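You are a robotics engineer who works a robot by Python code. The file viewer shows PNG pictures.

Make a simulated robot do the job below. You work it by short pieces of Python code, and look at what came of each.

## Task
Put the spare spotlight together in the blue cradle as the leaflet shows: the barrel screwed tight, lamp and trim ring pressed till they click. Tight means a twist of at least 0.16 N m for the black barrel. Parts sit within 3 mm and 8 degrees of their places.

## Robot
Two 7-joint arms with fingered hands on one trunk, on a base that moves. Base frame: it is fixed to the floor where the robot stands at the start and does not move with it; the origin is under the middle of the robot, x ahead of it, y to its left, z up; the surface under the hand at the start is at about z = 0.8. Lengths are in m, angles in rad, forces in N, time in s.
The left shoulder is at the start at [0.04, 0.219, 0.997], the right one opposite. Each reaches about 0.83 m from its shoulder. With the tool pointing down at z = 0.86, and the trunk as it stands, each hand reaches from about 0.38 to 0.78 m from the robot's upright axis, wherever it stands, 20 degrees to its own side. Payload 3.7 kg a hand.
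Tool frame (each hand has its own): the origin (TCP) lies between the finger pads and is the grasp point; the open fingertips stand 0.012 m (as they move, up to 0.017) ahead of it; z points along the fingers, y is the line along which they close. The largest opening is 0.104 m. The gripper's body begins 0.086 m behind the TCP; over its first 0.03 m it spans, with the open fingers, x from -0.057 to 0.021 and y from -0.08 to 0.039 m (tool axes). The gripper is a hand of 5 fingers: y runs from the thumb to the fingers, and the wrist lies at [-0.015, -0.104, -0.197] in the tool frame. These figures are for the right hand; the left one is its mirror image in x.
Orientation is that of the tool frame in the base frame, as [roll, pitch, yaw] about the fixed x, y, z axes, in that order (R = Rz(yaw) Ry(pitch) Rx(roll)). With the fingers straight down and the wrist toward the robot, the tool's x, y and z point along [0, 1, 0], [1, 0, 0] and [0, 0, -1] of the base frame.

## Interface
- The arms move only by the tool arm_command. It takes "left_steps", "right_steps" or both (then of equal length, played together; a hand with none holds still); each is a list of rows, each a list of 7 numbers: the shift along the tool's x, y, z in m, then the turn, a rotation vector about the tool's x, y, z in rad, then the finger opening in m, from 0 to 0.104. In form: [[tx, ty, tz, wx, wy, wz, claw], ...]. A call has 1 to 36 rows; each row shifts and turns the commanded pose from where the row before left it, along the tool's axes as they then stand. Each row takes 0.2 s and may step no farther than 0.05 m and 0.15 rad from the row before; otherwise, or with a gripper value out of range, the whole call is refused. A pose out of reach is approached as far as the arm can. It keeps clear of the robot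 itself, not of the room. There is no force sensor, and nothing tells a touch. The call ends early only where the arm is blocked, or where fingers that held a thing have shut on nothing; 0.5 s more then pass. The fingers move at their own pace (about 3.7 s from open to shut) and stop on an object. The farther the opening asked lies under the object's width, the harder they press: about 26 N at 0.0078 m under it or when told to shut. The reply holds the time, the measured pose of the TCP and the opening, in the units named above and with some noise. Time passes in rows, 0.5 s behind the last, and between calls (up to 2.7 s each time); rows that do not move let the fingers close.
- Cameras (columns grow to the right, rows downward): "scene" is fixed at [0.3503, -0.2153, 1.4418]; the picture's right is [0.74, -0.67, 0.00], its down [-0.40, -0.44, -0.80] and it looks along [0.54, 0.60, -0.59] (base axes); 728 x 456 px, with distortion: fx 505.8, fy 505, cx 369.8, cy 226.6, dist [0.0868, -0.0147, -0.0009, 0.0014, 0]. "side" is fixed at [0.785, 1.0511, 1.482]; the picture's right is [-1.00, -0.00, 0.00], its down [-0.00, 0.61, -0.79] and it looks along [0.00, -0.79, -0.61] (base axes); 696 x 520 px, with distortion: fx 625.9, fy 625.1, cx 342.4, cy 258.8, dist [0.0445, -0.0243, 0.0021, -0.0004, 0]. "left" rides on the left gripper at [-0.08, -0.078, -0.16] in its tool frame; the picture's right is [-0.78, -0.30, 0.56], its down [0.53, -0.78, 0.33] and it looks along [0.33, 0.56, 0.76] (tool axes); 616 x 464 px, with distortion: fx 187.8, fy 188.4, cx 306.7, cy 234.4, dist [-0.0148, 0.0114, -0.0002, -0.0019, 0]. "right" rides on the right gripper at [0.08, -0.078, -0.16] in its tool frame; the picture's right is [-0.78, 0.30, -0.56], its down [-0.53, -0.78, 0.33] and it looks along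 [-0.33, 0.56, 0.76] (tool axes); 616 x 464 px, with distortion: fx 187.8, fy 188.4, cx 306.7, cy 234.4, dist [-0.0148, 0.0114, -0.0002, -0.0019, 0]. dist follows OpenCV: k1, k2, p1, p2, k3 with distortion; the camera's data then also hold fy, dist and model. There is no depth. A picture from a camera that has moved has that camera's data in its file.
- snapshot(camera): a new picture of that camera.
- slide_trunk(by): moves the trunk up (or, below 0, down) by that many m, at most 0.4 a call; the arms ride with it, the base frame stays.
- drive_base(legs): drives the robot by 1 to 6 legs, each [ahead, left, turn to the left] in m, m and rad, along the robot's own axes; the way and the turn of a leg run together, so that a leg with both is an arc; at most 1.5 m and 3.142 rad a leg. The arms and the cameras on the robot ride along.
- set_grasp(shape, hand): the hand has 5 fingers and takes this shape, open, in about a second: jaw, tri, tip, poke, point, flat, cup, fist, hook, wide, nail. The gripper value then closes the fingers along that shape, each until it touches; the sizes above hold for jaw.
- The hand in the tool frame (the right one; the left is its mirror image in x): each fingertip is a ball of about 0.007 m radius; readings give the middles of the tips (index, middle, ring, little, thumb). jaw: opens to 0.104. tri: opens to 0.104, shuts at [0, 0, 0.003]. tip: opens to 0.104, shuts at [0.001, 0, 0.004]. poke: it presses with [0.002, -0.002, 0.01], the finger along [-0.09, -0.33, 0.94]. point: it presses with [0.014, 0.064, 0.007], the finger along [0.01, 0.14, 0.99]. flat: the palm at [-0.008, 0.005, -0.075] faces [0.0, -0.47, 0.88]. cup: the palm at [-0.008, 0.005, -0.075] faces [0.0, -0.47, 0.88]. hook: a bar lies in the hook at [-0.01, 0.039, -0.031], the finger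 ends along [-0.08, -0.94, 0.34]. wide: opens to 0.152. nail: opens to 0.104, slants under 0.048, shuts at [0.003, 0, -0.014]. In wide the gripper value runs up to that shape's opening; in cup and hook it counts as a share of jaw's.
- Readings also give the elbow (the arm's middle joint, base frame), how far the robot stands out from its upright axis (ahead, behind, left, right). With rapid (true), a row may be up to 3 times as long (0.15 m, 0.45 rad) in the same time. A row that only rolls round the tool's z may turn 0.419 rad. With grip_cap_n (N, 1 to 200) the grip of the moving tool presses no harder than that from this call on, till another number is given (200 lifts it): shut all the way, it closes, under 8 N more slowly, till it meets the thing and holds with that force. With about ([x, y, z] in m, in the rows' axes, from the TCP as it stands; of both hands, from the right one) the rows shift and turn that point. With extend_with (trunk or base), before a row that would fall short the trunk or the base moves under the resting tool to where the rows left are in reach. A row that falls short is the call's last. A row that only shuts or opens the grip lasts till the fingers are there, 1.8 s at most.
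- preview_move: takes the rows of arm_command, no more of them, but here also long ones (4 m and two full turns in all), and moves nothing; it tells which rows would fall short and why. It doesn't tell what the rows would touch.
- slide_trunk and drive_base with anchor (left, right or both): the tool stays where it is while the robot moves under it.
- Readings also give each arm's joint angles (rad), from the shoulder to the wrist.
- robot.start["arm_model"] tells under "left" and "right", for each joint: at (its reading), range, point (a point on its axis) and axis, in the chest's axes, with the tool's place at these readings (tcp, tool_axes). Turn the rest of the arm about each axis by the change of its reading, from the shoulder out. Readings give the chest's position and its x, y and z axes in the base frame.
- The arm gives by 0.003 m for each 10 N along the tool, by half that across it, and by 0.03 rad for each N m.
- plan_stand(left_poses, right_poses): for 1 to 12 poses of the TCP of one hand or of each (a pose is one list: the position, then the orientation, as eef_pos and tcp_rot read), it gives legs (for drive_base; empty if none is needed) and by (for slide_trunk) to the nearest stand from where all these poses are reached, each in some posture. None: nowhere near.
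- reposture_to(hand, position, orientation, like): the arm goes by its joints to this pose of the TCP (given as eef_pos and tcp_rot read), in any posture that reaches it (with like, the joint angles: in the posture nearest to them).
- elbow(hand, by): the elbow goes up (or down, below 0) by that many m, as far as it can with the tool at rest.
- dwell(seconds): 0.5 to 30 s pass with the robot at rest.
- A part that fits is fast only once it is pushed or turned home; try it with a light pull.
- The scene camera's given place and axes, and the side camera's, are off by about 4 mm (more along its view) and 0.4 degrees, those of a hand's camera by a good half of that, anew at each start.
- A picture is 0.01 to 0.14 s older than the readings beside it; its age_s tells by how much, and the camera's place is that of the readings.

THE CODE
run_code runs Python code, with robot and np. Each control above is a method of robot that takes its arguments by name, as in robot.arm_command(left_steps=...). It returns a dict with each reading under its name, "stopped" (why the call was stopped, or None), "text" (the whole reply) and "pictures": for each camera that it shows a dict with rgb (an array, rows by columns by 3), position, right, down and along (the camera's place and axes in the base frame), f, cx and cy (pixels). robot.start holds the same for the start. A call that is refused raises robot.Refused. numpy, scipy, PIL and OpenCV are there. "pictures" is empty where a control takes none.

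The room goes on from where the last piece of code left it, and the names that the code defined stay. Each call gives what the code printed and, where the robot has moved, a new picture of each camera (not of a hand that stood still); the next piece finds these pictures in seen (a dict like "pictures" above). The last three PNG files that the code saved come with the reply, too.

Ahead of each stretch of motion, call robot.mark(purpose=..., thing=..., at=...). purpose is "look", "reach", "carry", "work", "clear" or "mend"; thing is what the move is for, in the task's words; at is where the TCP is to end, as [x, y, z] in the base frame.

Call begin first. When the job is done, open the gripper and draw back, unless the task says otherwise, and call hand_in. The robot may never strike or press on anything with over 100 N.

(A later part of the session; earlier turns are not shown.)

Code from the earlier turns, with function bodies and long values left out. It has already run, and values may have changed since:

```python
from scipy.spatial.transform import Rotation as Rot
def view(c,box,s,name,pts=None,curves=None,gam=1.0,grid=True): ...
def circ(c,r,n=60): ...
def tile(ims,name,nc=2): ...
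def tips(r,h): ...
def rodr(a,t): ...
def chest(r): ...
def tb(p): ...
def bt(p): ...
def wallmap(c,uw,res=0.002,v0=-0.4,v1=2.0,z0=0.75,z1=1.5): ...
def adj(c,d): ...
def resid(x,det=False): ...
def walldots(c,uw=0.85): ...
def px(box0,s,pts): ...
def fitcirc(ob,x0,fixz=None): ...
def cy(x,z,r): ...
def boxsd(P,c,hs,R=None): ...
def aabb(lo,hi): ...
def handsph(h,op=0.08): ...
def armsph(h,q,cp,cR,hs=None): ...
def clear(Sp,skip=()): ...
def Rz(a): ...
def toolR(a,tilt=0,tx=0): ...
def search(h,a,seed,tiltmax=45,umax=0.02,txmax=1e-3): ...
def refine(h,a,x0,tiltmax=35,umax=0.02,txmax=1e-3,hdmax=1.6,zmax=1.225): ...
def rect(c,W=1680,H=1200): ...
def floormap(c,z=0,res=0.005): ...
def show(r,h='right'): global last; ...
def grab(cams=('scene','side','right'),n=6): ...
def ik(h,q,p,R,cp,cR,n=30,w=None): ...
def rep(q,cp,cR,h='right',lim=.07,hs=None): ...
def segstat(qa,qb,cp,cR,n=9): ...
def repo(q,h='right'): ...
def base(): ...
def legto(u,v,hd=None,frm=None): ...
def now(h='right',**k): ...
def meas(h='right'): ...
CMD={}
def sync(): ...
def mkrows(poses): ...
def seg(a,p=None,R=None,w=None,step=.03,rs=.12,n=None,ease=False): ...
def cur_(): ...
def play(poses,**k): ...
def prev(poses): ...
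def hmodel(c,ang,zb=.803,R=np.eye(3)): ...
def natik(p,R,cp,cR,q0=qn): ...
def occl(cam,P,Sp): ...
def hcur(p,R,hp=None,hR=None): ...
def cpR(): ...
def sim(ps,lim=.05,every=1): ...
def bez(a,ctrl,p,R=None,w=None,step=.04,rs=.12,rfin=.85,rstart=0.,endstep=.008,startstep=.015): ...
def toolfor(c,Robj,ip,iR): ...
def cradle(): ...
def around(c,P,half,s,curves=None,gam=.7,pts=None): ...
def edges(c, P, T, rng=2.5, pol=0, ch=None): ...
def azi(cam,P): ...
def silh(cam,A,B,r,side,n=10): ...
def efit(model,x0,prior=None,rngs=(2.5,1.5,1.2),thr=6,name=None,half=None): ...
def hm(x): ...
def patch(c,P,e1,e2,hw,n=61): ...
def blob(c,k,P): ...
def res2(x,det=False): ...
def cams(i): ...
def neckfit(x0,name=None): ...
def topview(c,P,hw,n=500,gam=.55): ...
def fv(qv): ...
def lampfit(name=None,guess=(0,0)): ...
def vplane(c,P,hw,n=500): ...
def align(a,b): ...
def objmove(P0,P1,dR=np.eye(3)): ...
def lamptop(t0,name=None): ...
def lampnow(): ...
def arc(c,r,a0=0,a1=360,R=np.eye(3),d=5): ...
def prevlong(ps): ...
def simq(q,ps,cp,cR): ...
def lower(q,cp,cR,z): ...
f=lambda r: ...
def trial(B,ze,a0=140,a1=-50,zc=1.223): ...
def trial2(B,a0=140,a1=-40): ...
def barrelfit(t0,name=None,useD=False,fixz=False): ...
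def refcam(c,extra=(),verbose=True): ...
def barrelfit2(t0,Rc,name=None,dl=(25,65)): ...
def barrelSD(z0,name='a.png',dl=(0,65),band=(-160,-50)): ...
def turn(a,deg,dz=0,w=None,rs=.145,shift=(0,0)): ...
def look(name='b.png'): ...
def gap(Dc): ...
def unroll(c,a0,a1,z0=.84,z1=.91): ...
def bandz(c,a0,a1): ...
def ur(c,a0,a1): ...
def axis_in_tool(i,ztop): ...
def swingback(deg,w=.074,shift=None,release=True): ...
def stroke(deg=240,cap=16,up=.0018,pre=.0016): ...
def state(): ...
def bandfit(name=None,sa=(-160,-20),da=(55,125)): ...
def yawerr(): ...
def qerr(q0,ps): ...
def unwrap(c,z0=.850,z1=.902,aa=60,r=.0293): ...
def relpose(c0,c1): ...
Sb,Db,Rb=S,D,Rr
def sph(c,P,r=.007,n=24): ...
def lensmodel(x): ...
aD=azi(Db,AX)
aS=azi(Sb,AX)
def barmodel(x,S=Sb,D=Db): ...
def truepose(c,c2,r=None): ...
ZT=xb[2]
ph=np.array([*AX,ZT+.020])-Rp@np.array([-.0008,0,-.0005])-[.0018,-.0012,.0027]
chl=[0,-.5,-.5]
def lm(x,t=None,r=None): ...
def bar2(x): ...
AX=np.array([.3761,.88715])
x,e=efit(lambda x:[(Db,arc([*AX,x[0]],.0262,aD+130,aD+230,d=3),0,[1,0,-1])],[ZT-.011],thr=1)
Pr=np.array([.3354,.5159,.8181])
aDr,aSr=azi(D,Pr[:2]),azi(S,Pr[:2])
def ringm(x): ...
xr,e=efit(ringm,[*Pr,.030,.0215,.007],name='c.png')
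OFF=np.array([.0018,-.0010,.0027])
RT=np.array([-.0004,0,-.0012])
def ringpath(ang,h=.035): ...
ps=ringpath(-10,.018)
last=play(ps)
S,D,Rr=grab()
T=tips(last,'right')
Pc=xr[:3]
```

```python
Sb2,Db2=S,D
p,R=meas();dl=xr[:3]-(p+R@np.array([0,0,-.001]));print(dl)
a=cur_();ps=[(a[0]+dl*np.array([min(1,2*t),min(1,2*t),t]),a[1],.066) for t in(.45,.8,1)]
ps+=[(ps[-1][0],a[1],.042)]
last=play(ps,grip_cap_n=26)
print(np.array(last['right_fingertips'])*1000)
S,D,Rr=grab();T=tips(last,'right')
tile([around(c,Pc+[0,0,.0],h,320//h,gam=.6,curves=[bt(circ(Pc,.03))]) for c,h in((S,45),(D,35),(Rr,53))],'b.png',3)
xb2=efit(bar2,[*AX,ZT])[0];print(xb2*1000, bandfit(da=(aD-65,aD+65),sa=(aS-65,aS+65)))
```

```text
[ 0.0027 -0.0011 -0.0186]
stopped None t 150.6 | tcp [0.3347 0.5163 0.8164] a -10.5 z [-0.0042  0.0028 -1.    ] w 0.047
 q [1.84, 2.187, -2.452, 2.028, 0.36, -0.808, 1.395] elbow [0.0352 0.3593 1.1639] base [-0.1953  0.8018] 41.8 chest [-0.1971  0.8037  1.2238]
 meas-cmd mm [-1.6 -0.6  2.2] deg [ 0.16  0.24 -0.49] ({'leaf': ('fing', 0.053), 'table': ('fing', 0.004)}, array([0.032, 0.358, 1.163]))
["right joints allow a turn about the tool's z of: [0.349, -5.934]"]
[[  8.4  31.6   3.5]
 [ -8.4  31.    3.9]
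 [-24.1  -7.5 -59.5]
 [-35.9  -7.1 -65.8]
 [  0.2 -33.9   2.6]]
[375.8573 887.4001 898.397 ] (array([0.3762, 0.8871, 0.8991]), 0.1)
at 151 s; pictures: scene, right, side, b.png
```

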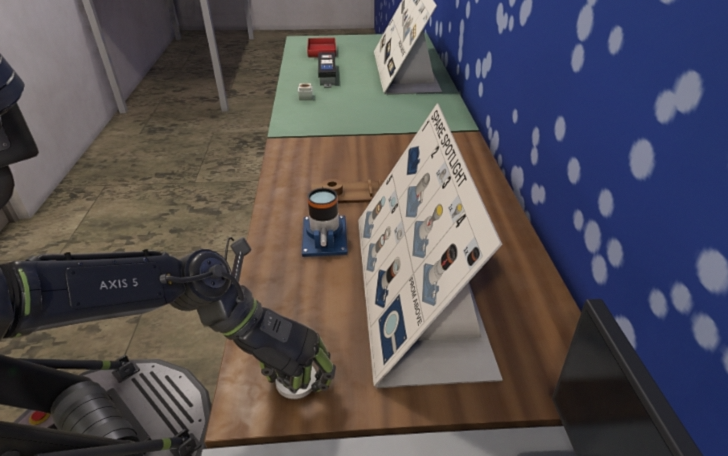

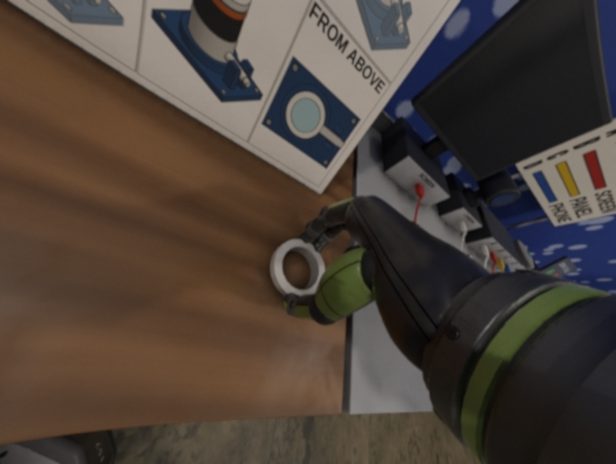

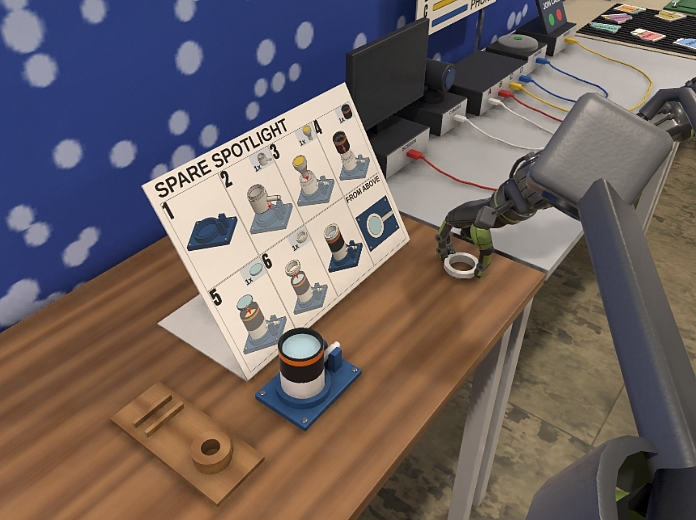

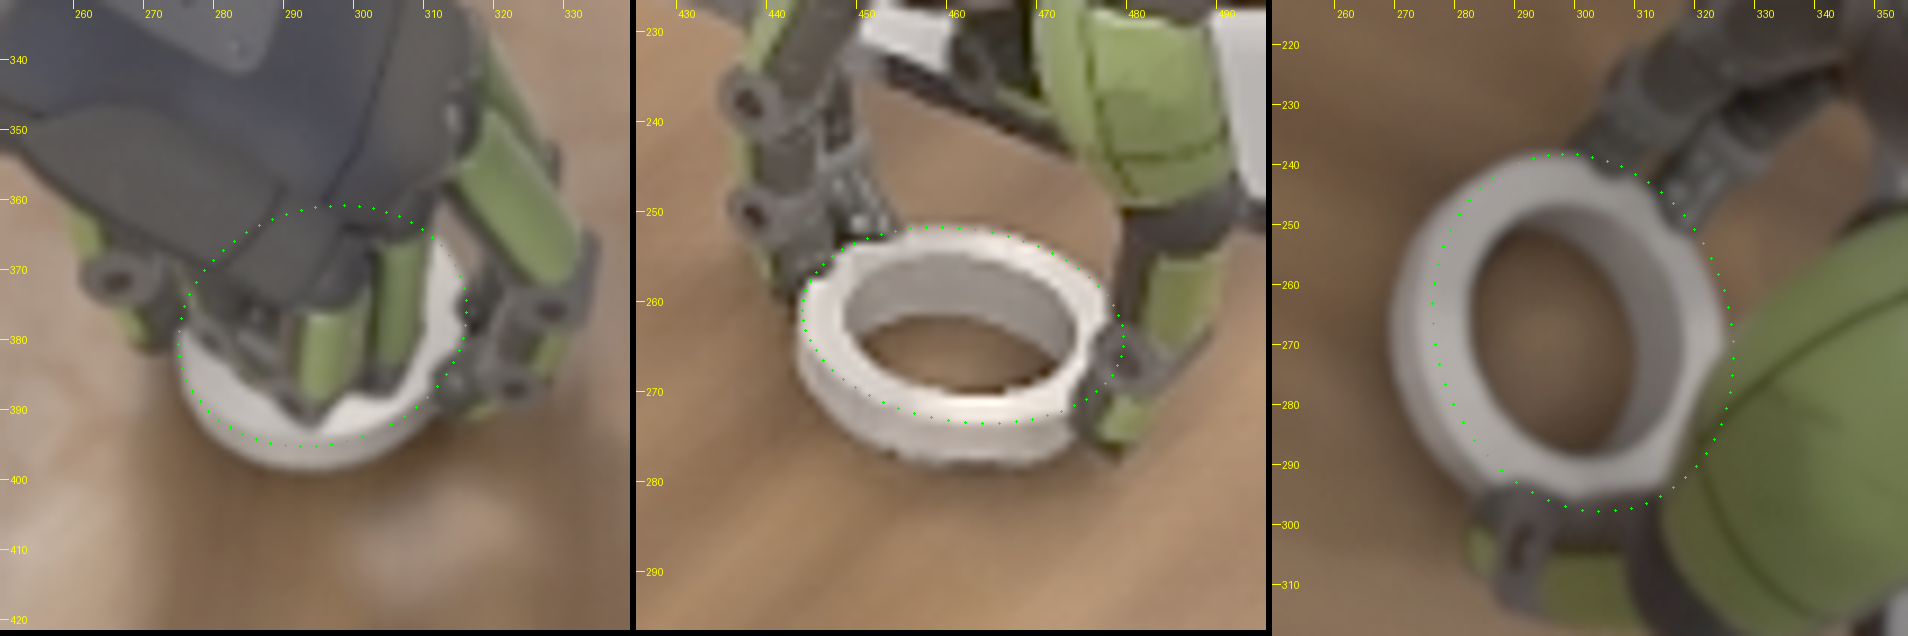

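```python
Rhold=Rr
robot.mark(purpose='carry',thing='trim ring',at=bt([*AX,ZT+.012]).tolist())
ph2=np.array([ph[0]+.0005,ph[1]+.0014,.9195]);c0=CMD['p']
ps=bez(cur_(),[c0+[0,0,.08],[.32,.58,.96],[.34,.82,.98],ph2+[0,0,.045]],ph2,toolR(30),rstart=.15,rfin=.85,step=.04,startstep=.008,endstep=.006)
q=sim(ps,every=3);prev(ps)
last=play(ps)
print(np.array(last['right_fingertips'])*1000)
S,D,Rr=grab()
Pc=np.array([*AX,ZT+.013]);cv=[bt(circ([*AX,ZT+.026],.03))]
tile([around(S,Pc,26,12,gam=.7,curves=cv),around(D,Pc,40,8,gam=.7,curves=cv),around(Rr,Pc,45,7,gam=.6,curves=cv)],'b.png',3)
```

```text
[0.336 0.517 0.822] [ 1.83  2.18 -2.44  2.03  0.37 -0.81  1.38] 0.0 ({'table': ('fing', 0.008)}, array([0.034, 0.358, 1.165]))
[0.333 0.557 0.894] [ 1.68  2.17 -2.15  2.22  0.56 -0.92  1.25] 0.0 ({}, array([0.035, 0.354, 1.195]))
[0.336 0.656 0.941] [ 1.71  1.95 -2.04  2.35  0.67 -1.11  1.26] 0.0 ({}, array([0.103, 0.374, 1.2  ]))
[0.347 0.765 0.959] [ 1.77  1.59 -2.04  2.29  0.74 -1.16  1.35] 0.0 ({}, array([0.199, 0.438, 1.218]))
[0.366 0.867 0.949] [ 1.74  1.24 -2.04  2.08  0.8  -1.04  1.36] 0.0 ({}, array([0.262, 0.525, 1.235]))
[0.374 0.891 0.92 ] [ 1.66  1.14 -2.06  1.98  0.75 -0.96  1.4 ] 0.0 ({}, array([0.275, 0.554, 1.229]))
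every row is in reach
stopped None t 154.1 | tcp [0.3748 0.8903 0.9239] a 29.5 z [-0.0054 -0.0019 -1.    ] w 0.0475
 q [1.676, 1.15, -2.044, 2.0, 0.763, -0.99, 1.398] elbow [0.2758 0.553  1.2233] base [-0.1953  0.8018] 41.8 chest [-0.1941  0.8045  1.2208]
 meas-cmd mm [ 0.6 -0.3  4.4] deg [-0.11  0.31 -0.49] ({'leaf': ('fing', 0.063)}, array([0.277, 0.552, 1.227]))
["right joints allow a turn about the tool's z of: [2.094, -0.524]"]
[[  8.7  31.4   4.5]
 [ -8.8  30.5   3.6]
 [-25.2  -3.7 -65.9]
 [-37.4  -5.1 -69.5]
 [  0.9 -34.8   2.9]]
at 154 s; pictures: scene, right, side, b.png
```

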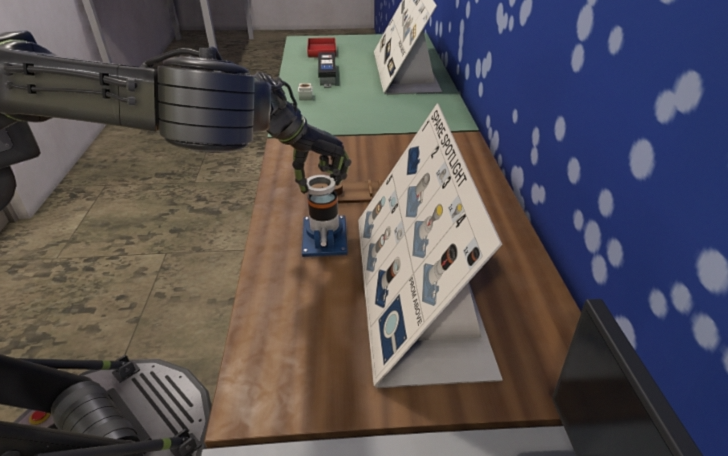

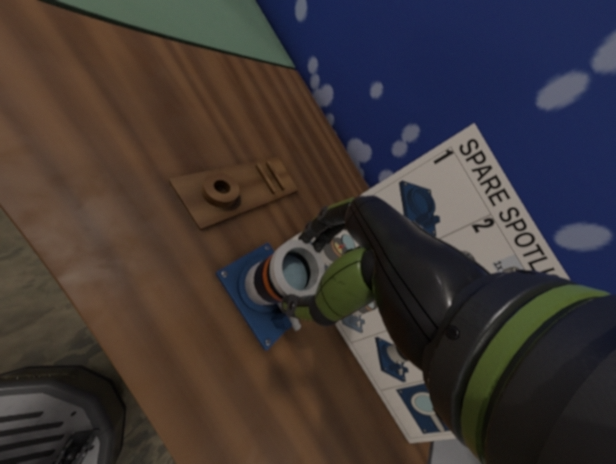

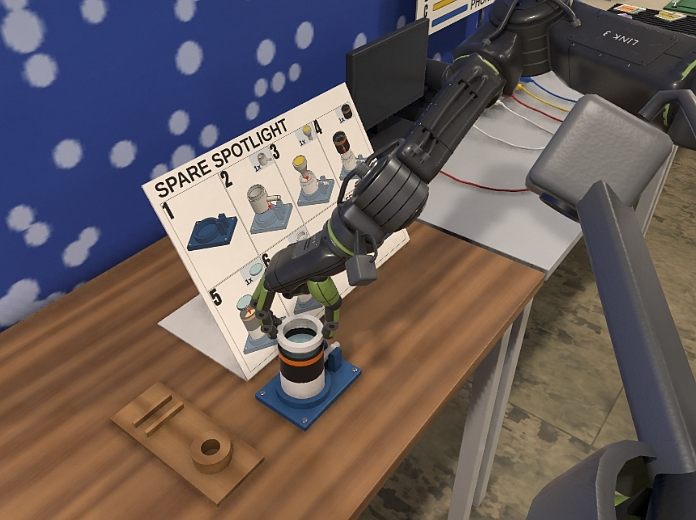

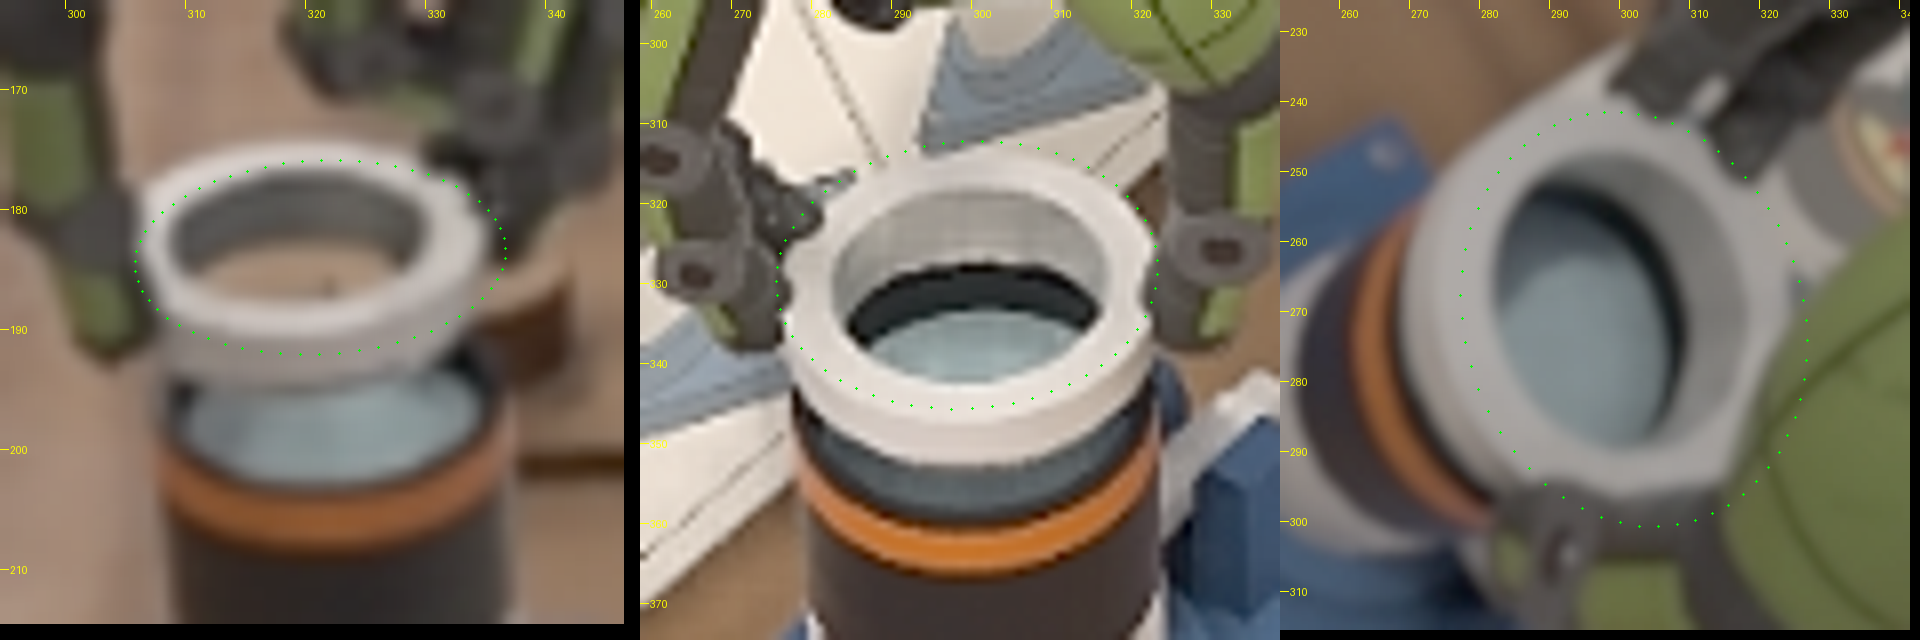

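```python
chp=[0,.5,.5]
def rm(x,low=True):
    c=x[:3];Q=Rot.from_rotvec([x[3],x[4],0]).as_matrix() if len(x)>3 else np.eye(3);dn=-Q[:,2]
    M=[(D,arc(c,.0215,aD-55,aD+55,Q,d=4),0,[.5,.5,0]),(D,arc(c,.0215,aD+100,aD+260,Q,d=4),0,chp),(D,arc(c+dn*.0092,.030,aD-65,aD+65,Q,d=4),0,chl),
       (S,arc(c,.0215,aS-40,aS+40,Q),0,[0,0,1]),(S,arc(c,.0215,aS+60,aS+300,Q),0,chp),(S,arc(c,.030,aS+150,aS+250,Q),0,[0,0,-1])]
    return M
x,e=efit(rm,[AX[0]-.003,AX[1]+.003,.926]);print((x*1000).round(2),e,((x[:2]-AX)*1000).round(2))
x5,e=efit(rm,[*x,0,0],name='c.png');print((x5[:3]*1000).round(2),np.degrees(x5[3:]),e,((x5[:2]-AX)*1000).round(2))
tile([view(c,(262,232,332,302),9,None,gam=.7) for c in(Rhold,Rr)],'b.png',2)
```

```text
[372.71 890.28 926.33] 0.10832503043360059 [-3.39  3.13]
[372.66 890.3  926.47] [-0.8267 -0.4013] 0.1026057254134056 [-3.44  3.15]
at 154 s; pictures: c.png, b.png
```

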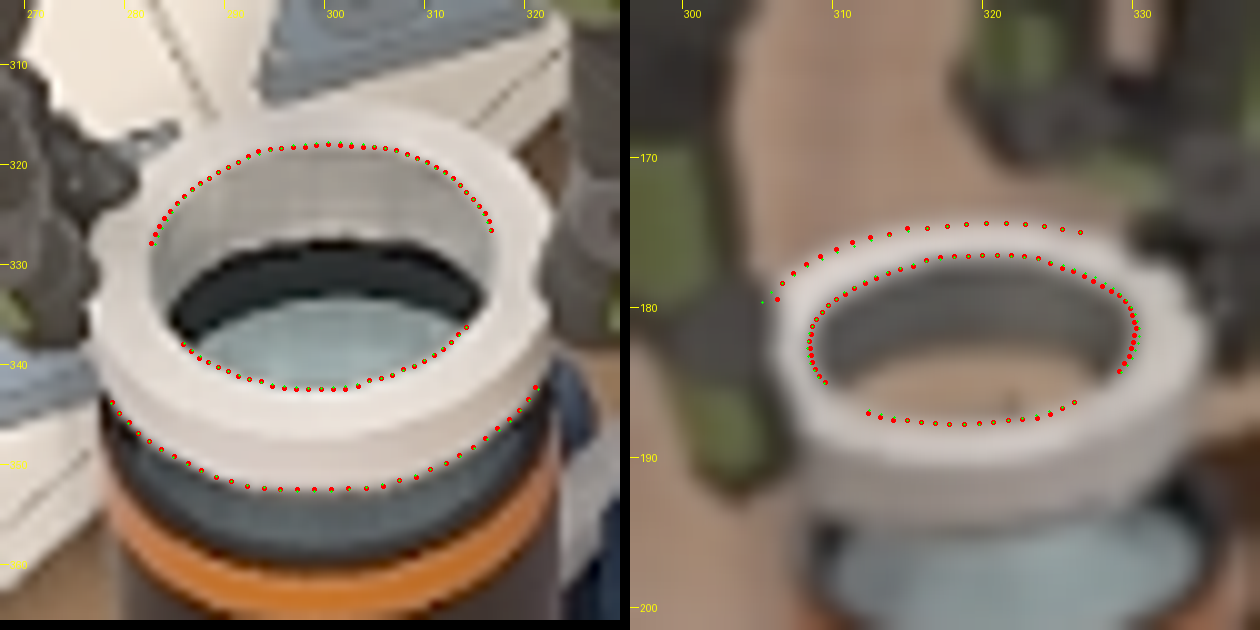

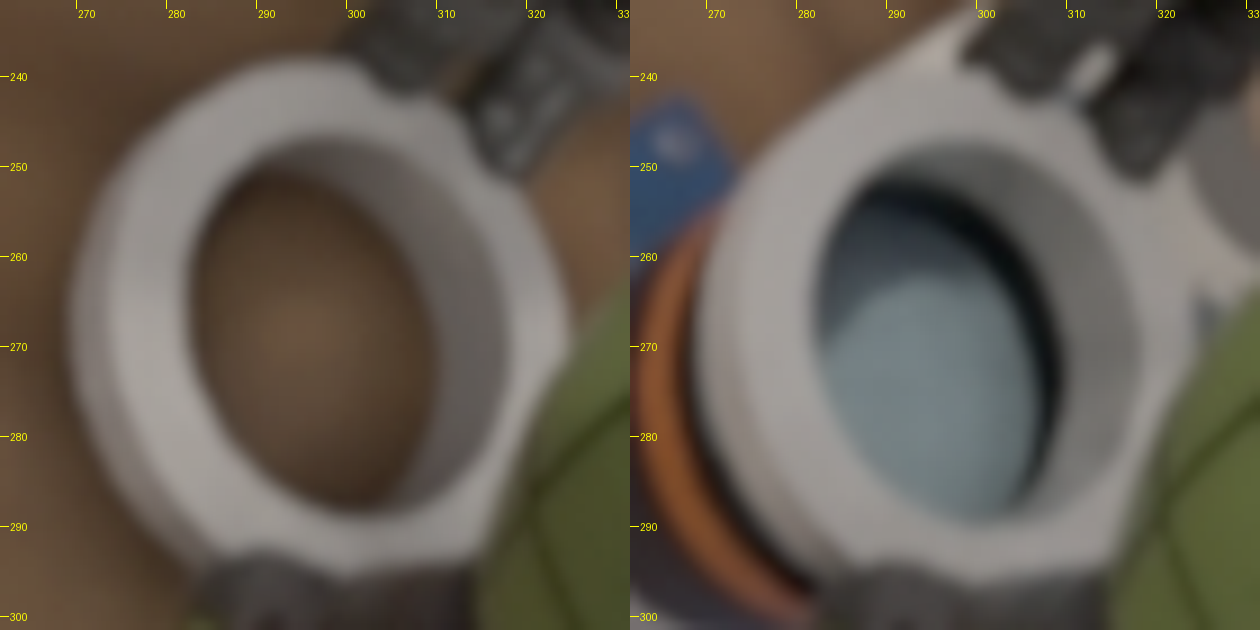

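```python
a=cur_();dl=np.array([.00335,-.00305,-.0115]);R1=Rot.from_rotvec(np.radians([.5,.1,0])).as_matrix()@a[1]
last=play([(a[0]+dl*np.array([min(1,1.5*t),min(1,1.5*t),t]),R1,.038) for t in(.45,.8,1)])
S,D,Rr=grab()
x,e=efit(rm,[*AX,.915]);print((x*1000).round(2),e,((x[:2]-AX)*1000).round(2))
x5,e=efit(rm,[*x,0,0],name='c.png');print((x5[:3]*1000).round(2),np.degrees(x5[3:]),e,((x5[:2]-AX)*1000).round(2))
print(bandfit(da=(aD-65,aD+65),sa=(aS-65,aS+65)))
Pc=np.array([*AX,ZT+.003])
tile([around(S,Pc,24,13,gam=.7),around(D,Pc,35,9,gam=.7),around(Rr,Pc,45,7,gam=.6)],'b.png',3)
```

```text
stopped None t 155.2 | tcp [0.379  0.886  0.9115] a 29.5 z [-0.0024  0.0055 -1.    ] w 0.0459
 q [1.642, 1.157, -2.047, 1.983, 0.73, -0.953, 1.41] elbow [0.2711 0.5497 1.2238] base [-0.1953  0.8018] 41.8 chest [-0.1942  0.8046  1.2208]
 meas-cmd mm [ 1.4 -1.5  3.5] deg [-0.19  0.04 -0.49] ({'leaf': ('fing', 0.055)}, array([0.276, 0.55 , 1.222]))
["right joints allow a turn about the tool's z of: [2.094, -0.524]"]
[376.5  886.61 914.23] 0.10447737882810246 [ 0.4  -0.54]
[376.47 886.68 914.37] [-0.5312 -0.7057] 0.10370782449984156 [ 0.37 -0.47]
(array([0.3763, 0.8871, 0.899 ]), 0.1)
at 155 s; pictures: scene, right, side, c.png, b.png
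```

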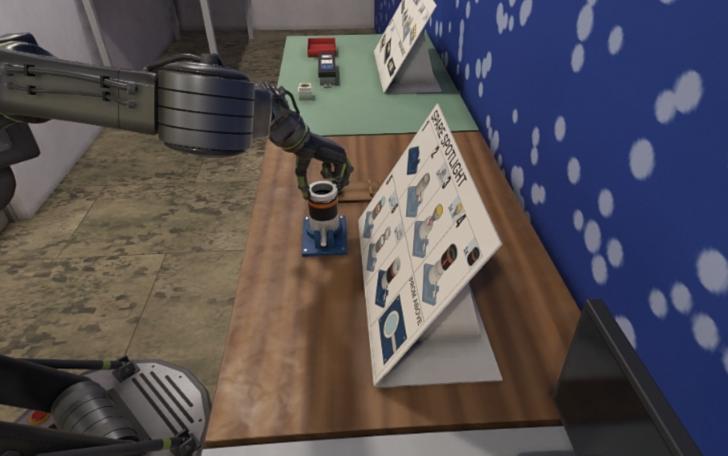

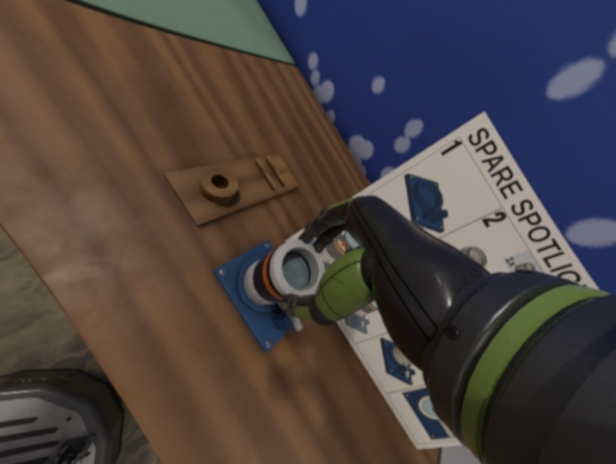

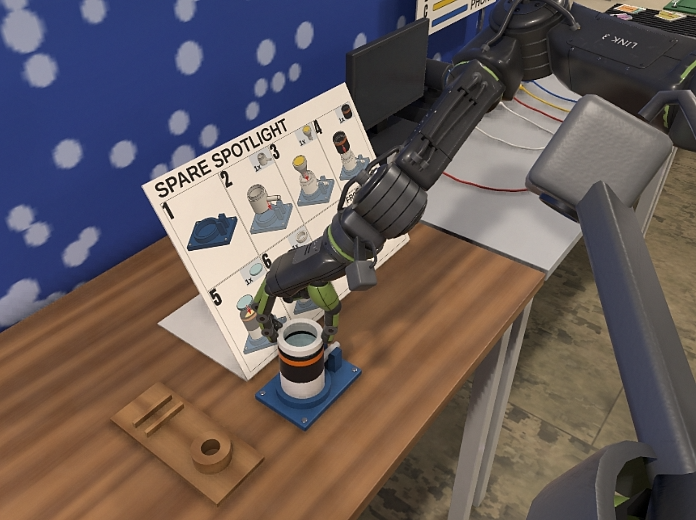

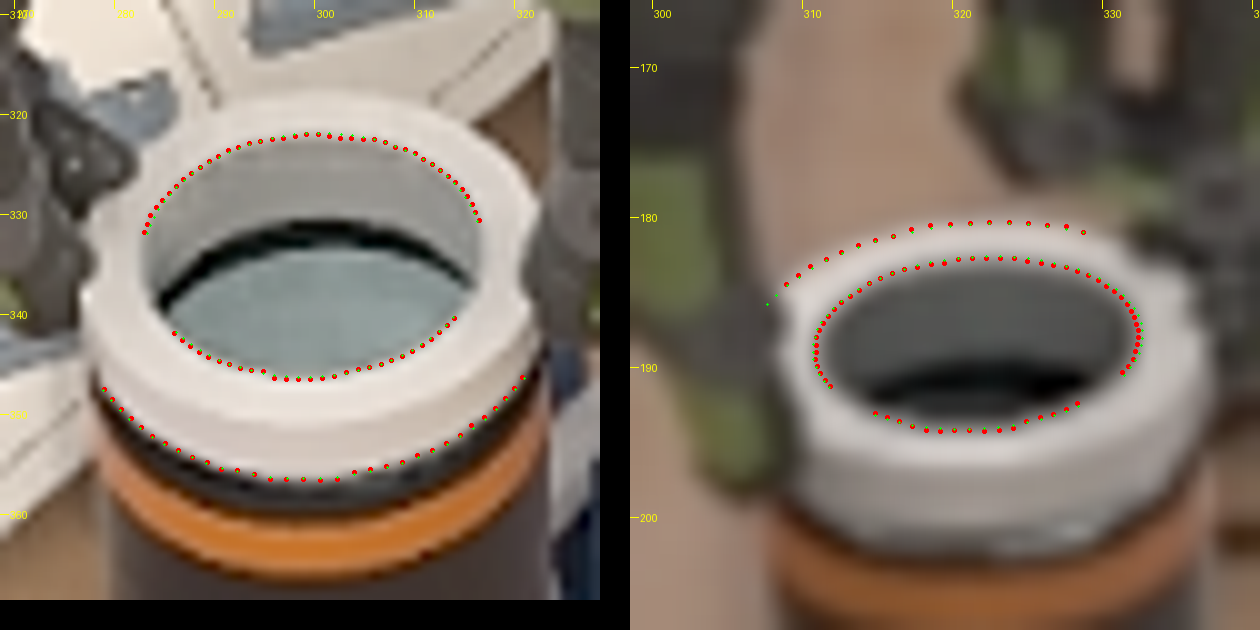

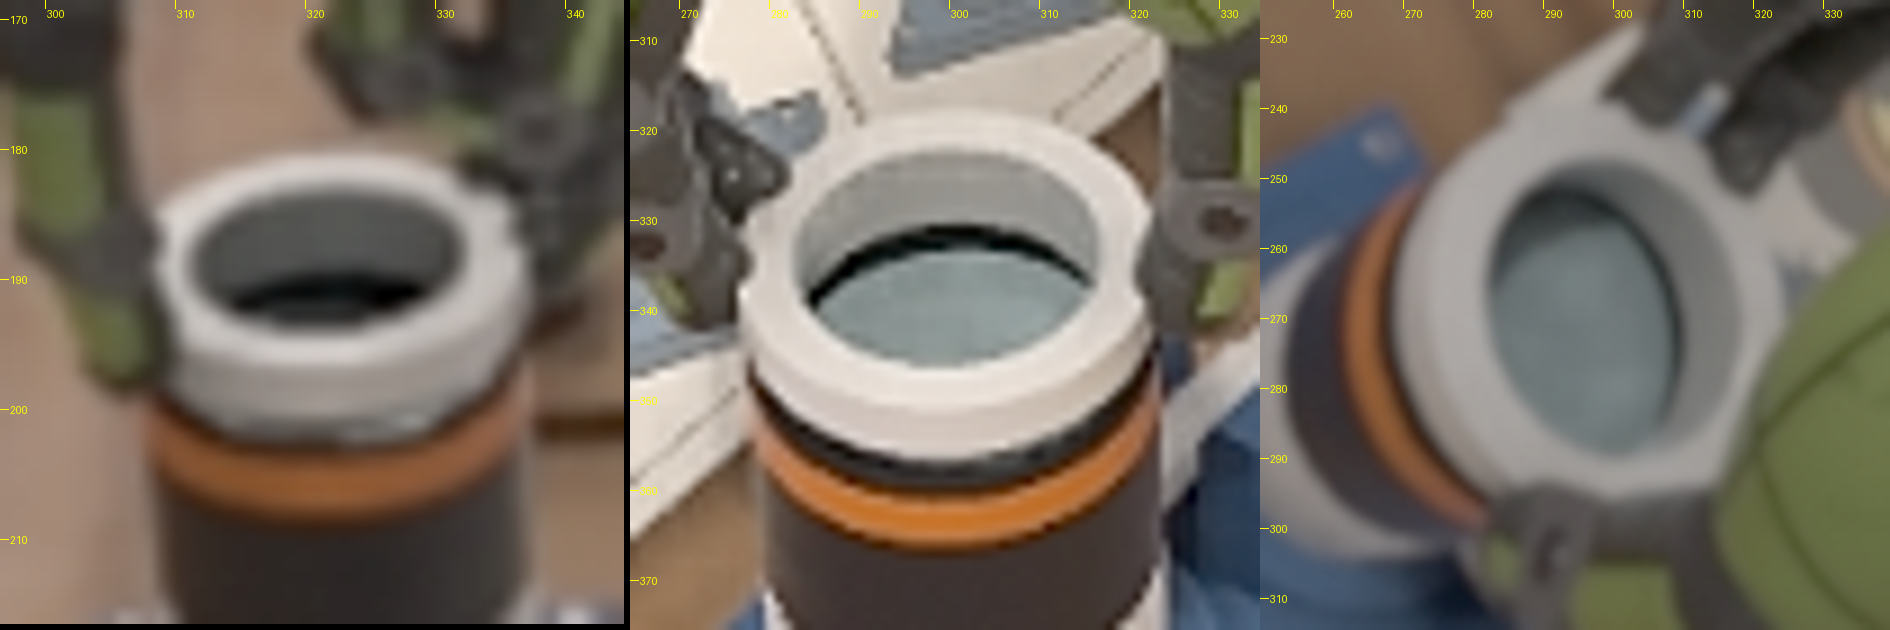

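```python
a=cur_();dl=np.array([-.00035,.0005,-.008]);zc0=a[0][2];Rhold=Rr
last=play([(a[0]+dl*np.array([1,1,t]),a[1],.038) for t in(.1,.35,.7,1)])
S,D,Rr=grab()
def ringstate(z0,name='c.png'):
    x,e=efit(rm,[*AX,z0]);print('ring',(x*1000).round(2),round(e,2),((x[:2]-AX)*1000).round(2))
    x5,e=efit(rm,[*x,0,0],name=name);print((x5[:3]*1000).round(2),np.degrees(x5[3:]).round(2),round(e,2),'free z would be',round((.9143+CMD['p'][2]-zc0)*1000,1))
    print('barrel',(efit(lambda x:[m for i,m in enumerate(bar2(x)) if i!=4],[*AX,ZT])[0]*1000).round(2))
ringstate(.908)
tile([around(S,Pc,24,13,gam=.7),around(D,Pc,35,9,gam=.7),around(Rr,Pc,45,7,gam=.6)],'b.png',3)
```

```text
stopped None t 156.5 | tcp [0.3775 0.8876 0.9041] a 29.4 z [-0.0035  0.0049 -1.    ] w 0.0449
 q [1.621, 1.145, -2.047, 1.97, 0.712, -0.944, 1.428] elbow [0.2782 0.5513 1.2215] base [-0.1953  0.8017] 41.8 chest [-0.1952  0.8033  1.2212]
 meas-cmd mm [ 0.3 -0.5  4.1] deg [-0.22  0.1  -0.61] ({'leaf': ('fing', 0.052)}, array([0.276, 0.552, 1.22 ]))
["right joints allow a turn about the tool's z of: [2.094, -0.524]"]
ring [376.2  887.44 907.9 ] 0.2 [0.1  0.29]
[376.21 887.54 907.99] [-0.82 -0.11] 0.2 free z would be 906.3
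barrel [375.82 887.49 898.39]
at 156 s; pictures: scene, right, side, c.png, b.png
```

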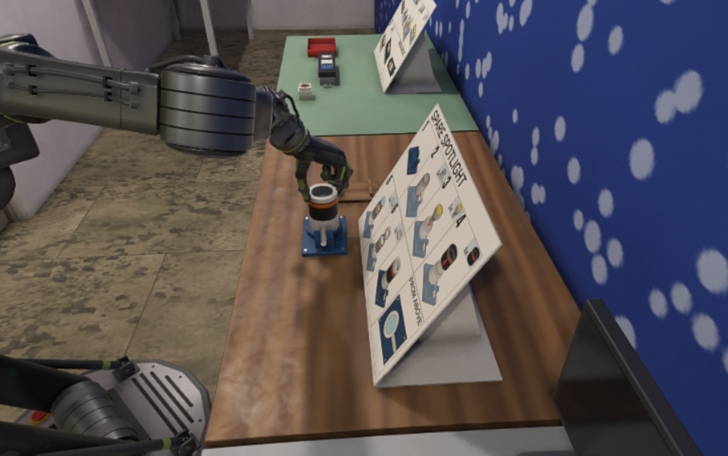

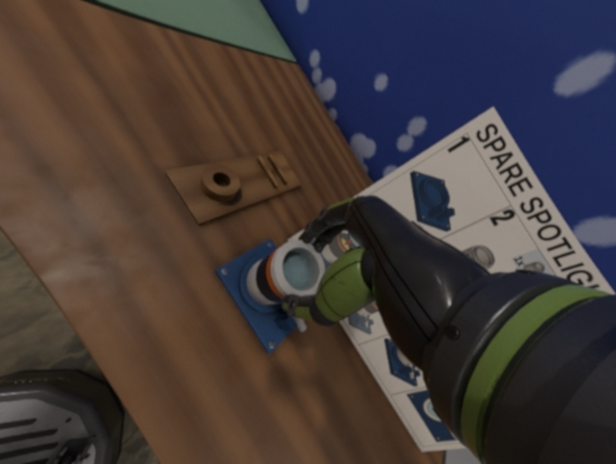

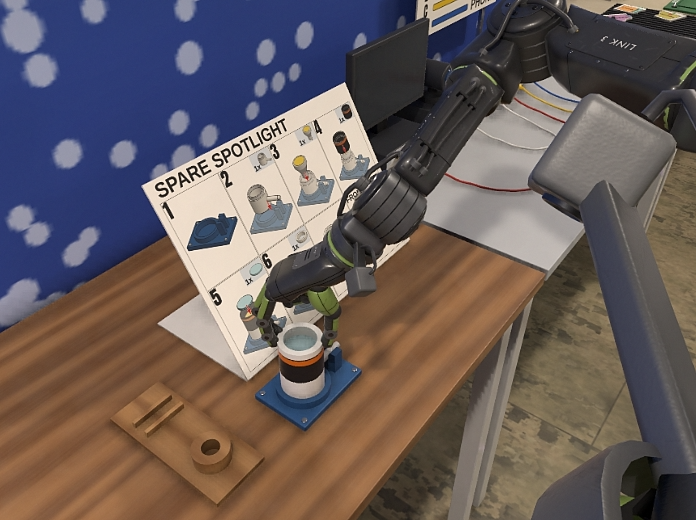

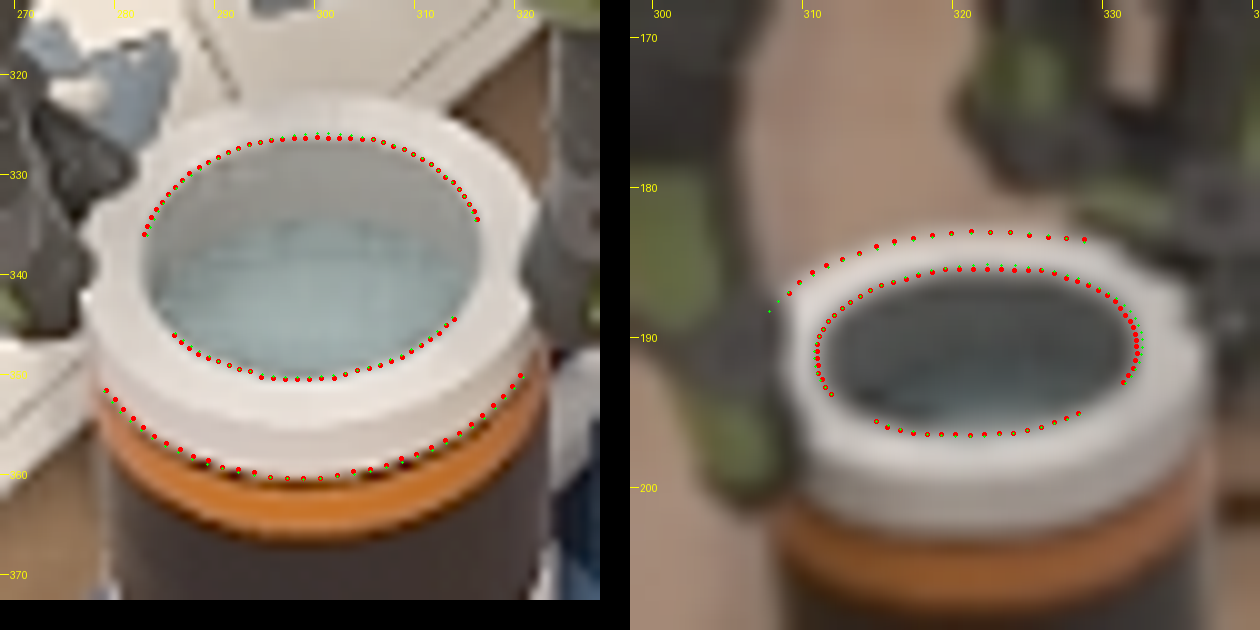

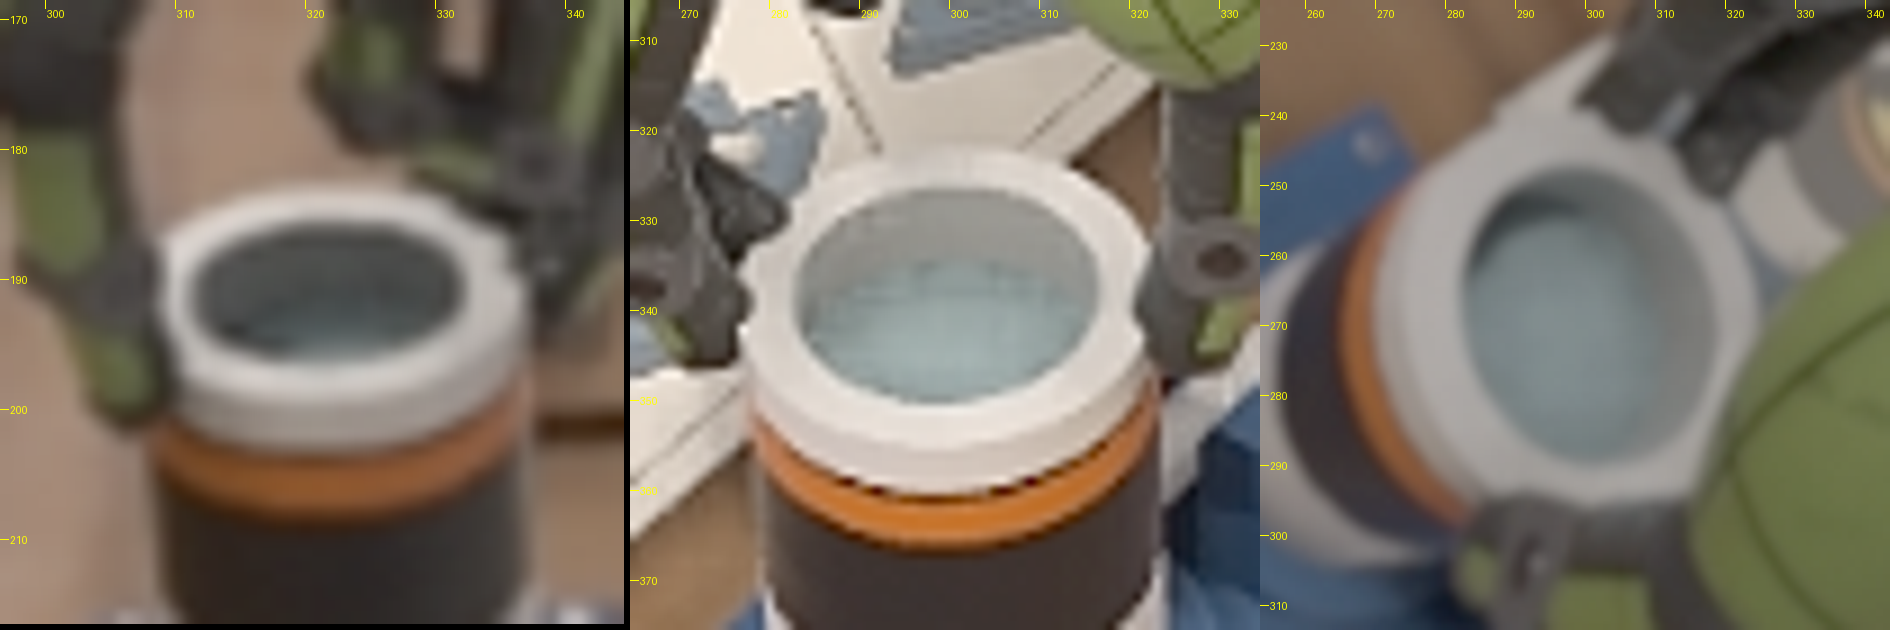

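```python
robot.mark(purpose='work',thing='trim ring',at=bt([*AX,.902]).tolist())
a=cur_();Dpre,Spre,Rpre=D,S,Rr
last=play([(a[0]+[0,0,-z],a[1],.038) for z in(.002,.004,.006,.0065)])
print(np.array(last['right_fingertips'])*1000)
S,D,Rr=grab()
ringstate(.907)
tile([around(S,Pc,24,13,gam=.7),around(D,Pc,35,9,gam=.7),view(Rr,(255,225,345,315),7,None,gam=.6),around(Spre,Pc,24,13,gam=.7),around(Dpre,Pc,35,9,gam=.7),view(Rpre,(255,225,345,315),7,None,gam=.6)],'b.png',3)
```

```text
stopped None t 157.5 | tcp [0.378  0.8887 0.9035] a 29.4 z [-0.0003  0.0079 -1.    ] w 0.0457
 q [1.614, 1.141, -2.044, 1.962, 0.705, -0.941, 1.431] elbow [0.2747 0.554  1.2192] base [-0.1953  0.8017] 41.8 chest [-0.1958  0.8018  1.2228]
 meas-cmd mm [ 0.8  0.7 10. ] deg [-0.05 -0.08 -0.61] ({'leaf': ('fing', 0.051)}, array([0.276, 0.552, 1.221]))
["right joints allow a turn about the tool's z of: [2.094, -0.524]"]
[[  8.4  30.7   3.9]
 [ -9.   29.8   4.1]
 [-25.2  -3.7 -65.9]
 [-37.4  -5.1 -69.5]
 [ -0.2 -34.1   2.9]]
ring [376.24 887.21 907.52] 0.19 [0.14 0.06]
[376.24 887.33 907.6 ] [-0.73  0.12] 0.14 free z would be 899.8
barrel [375.96 887.6  898.39]
at 158 s; pictures: scene, side, c.png, b.png
```

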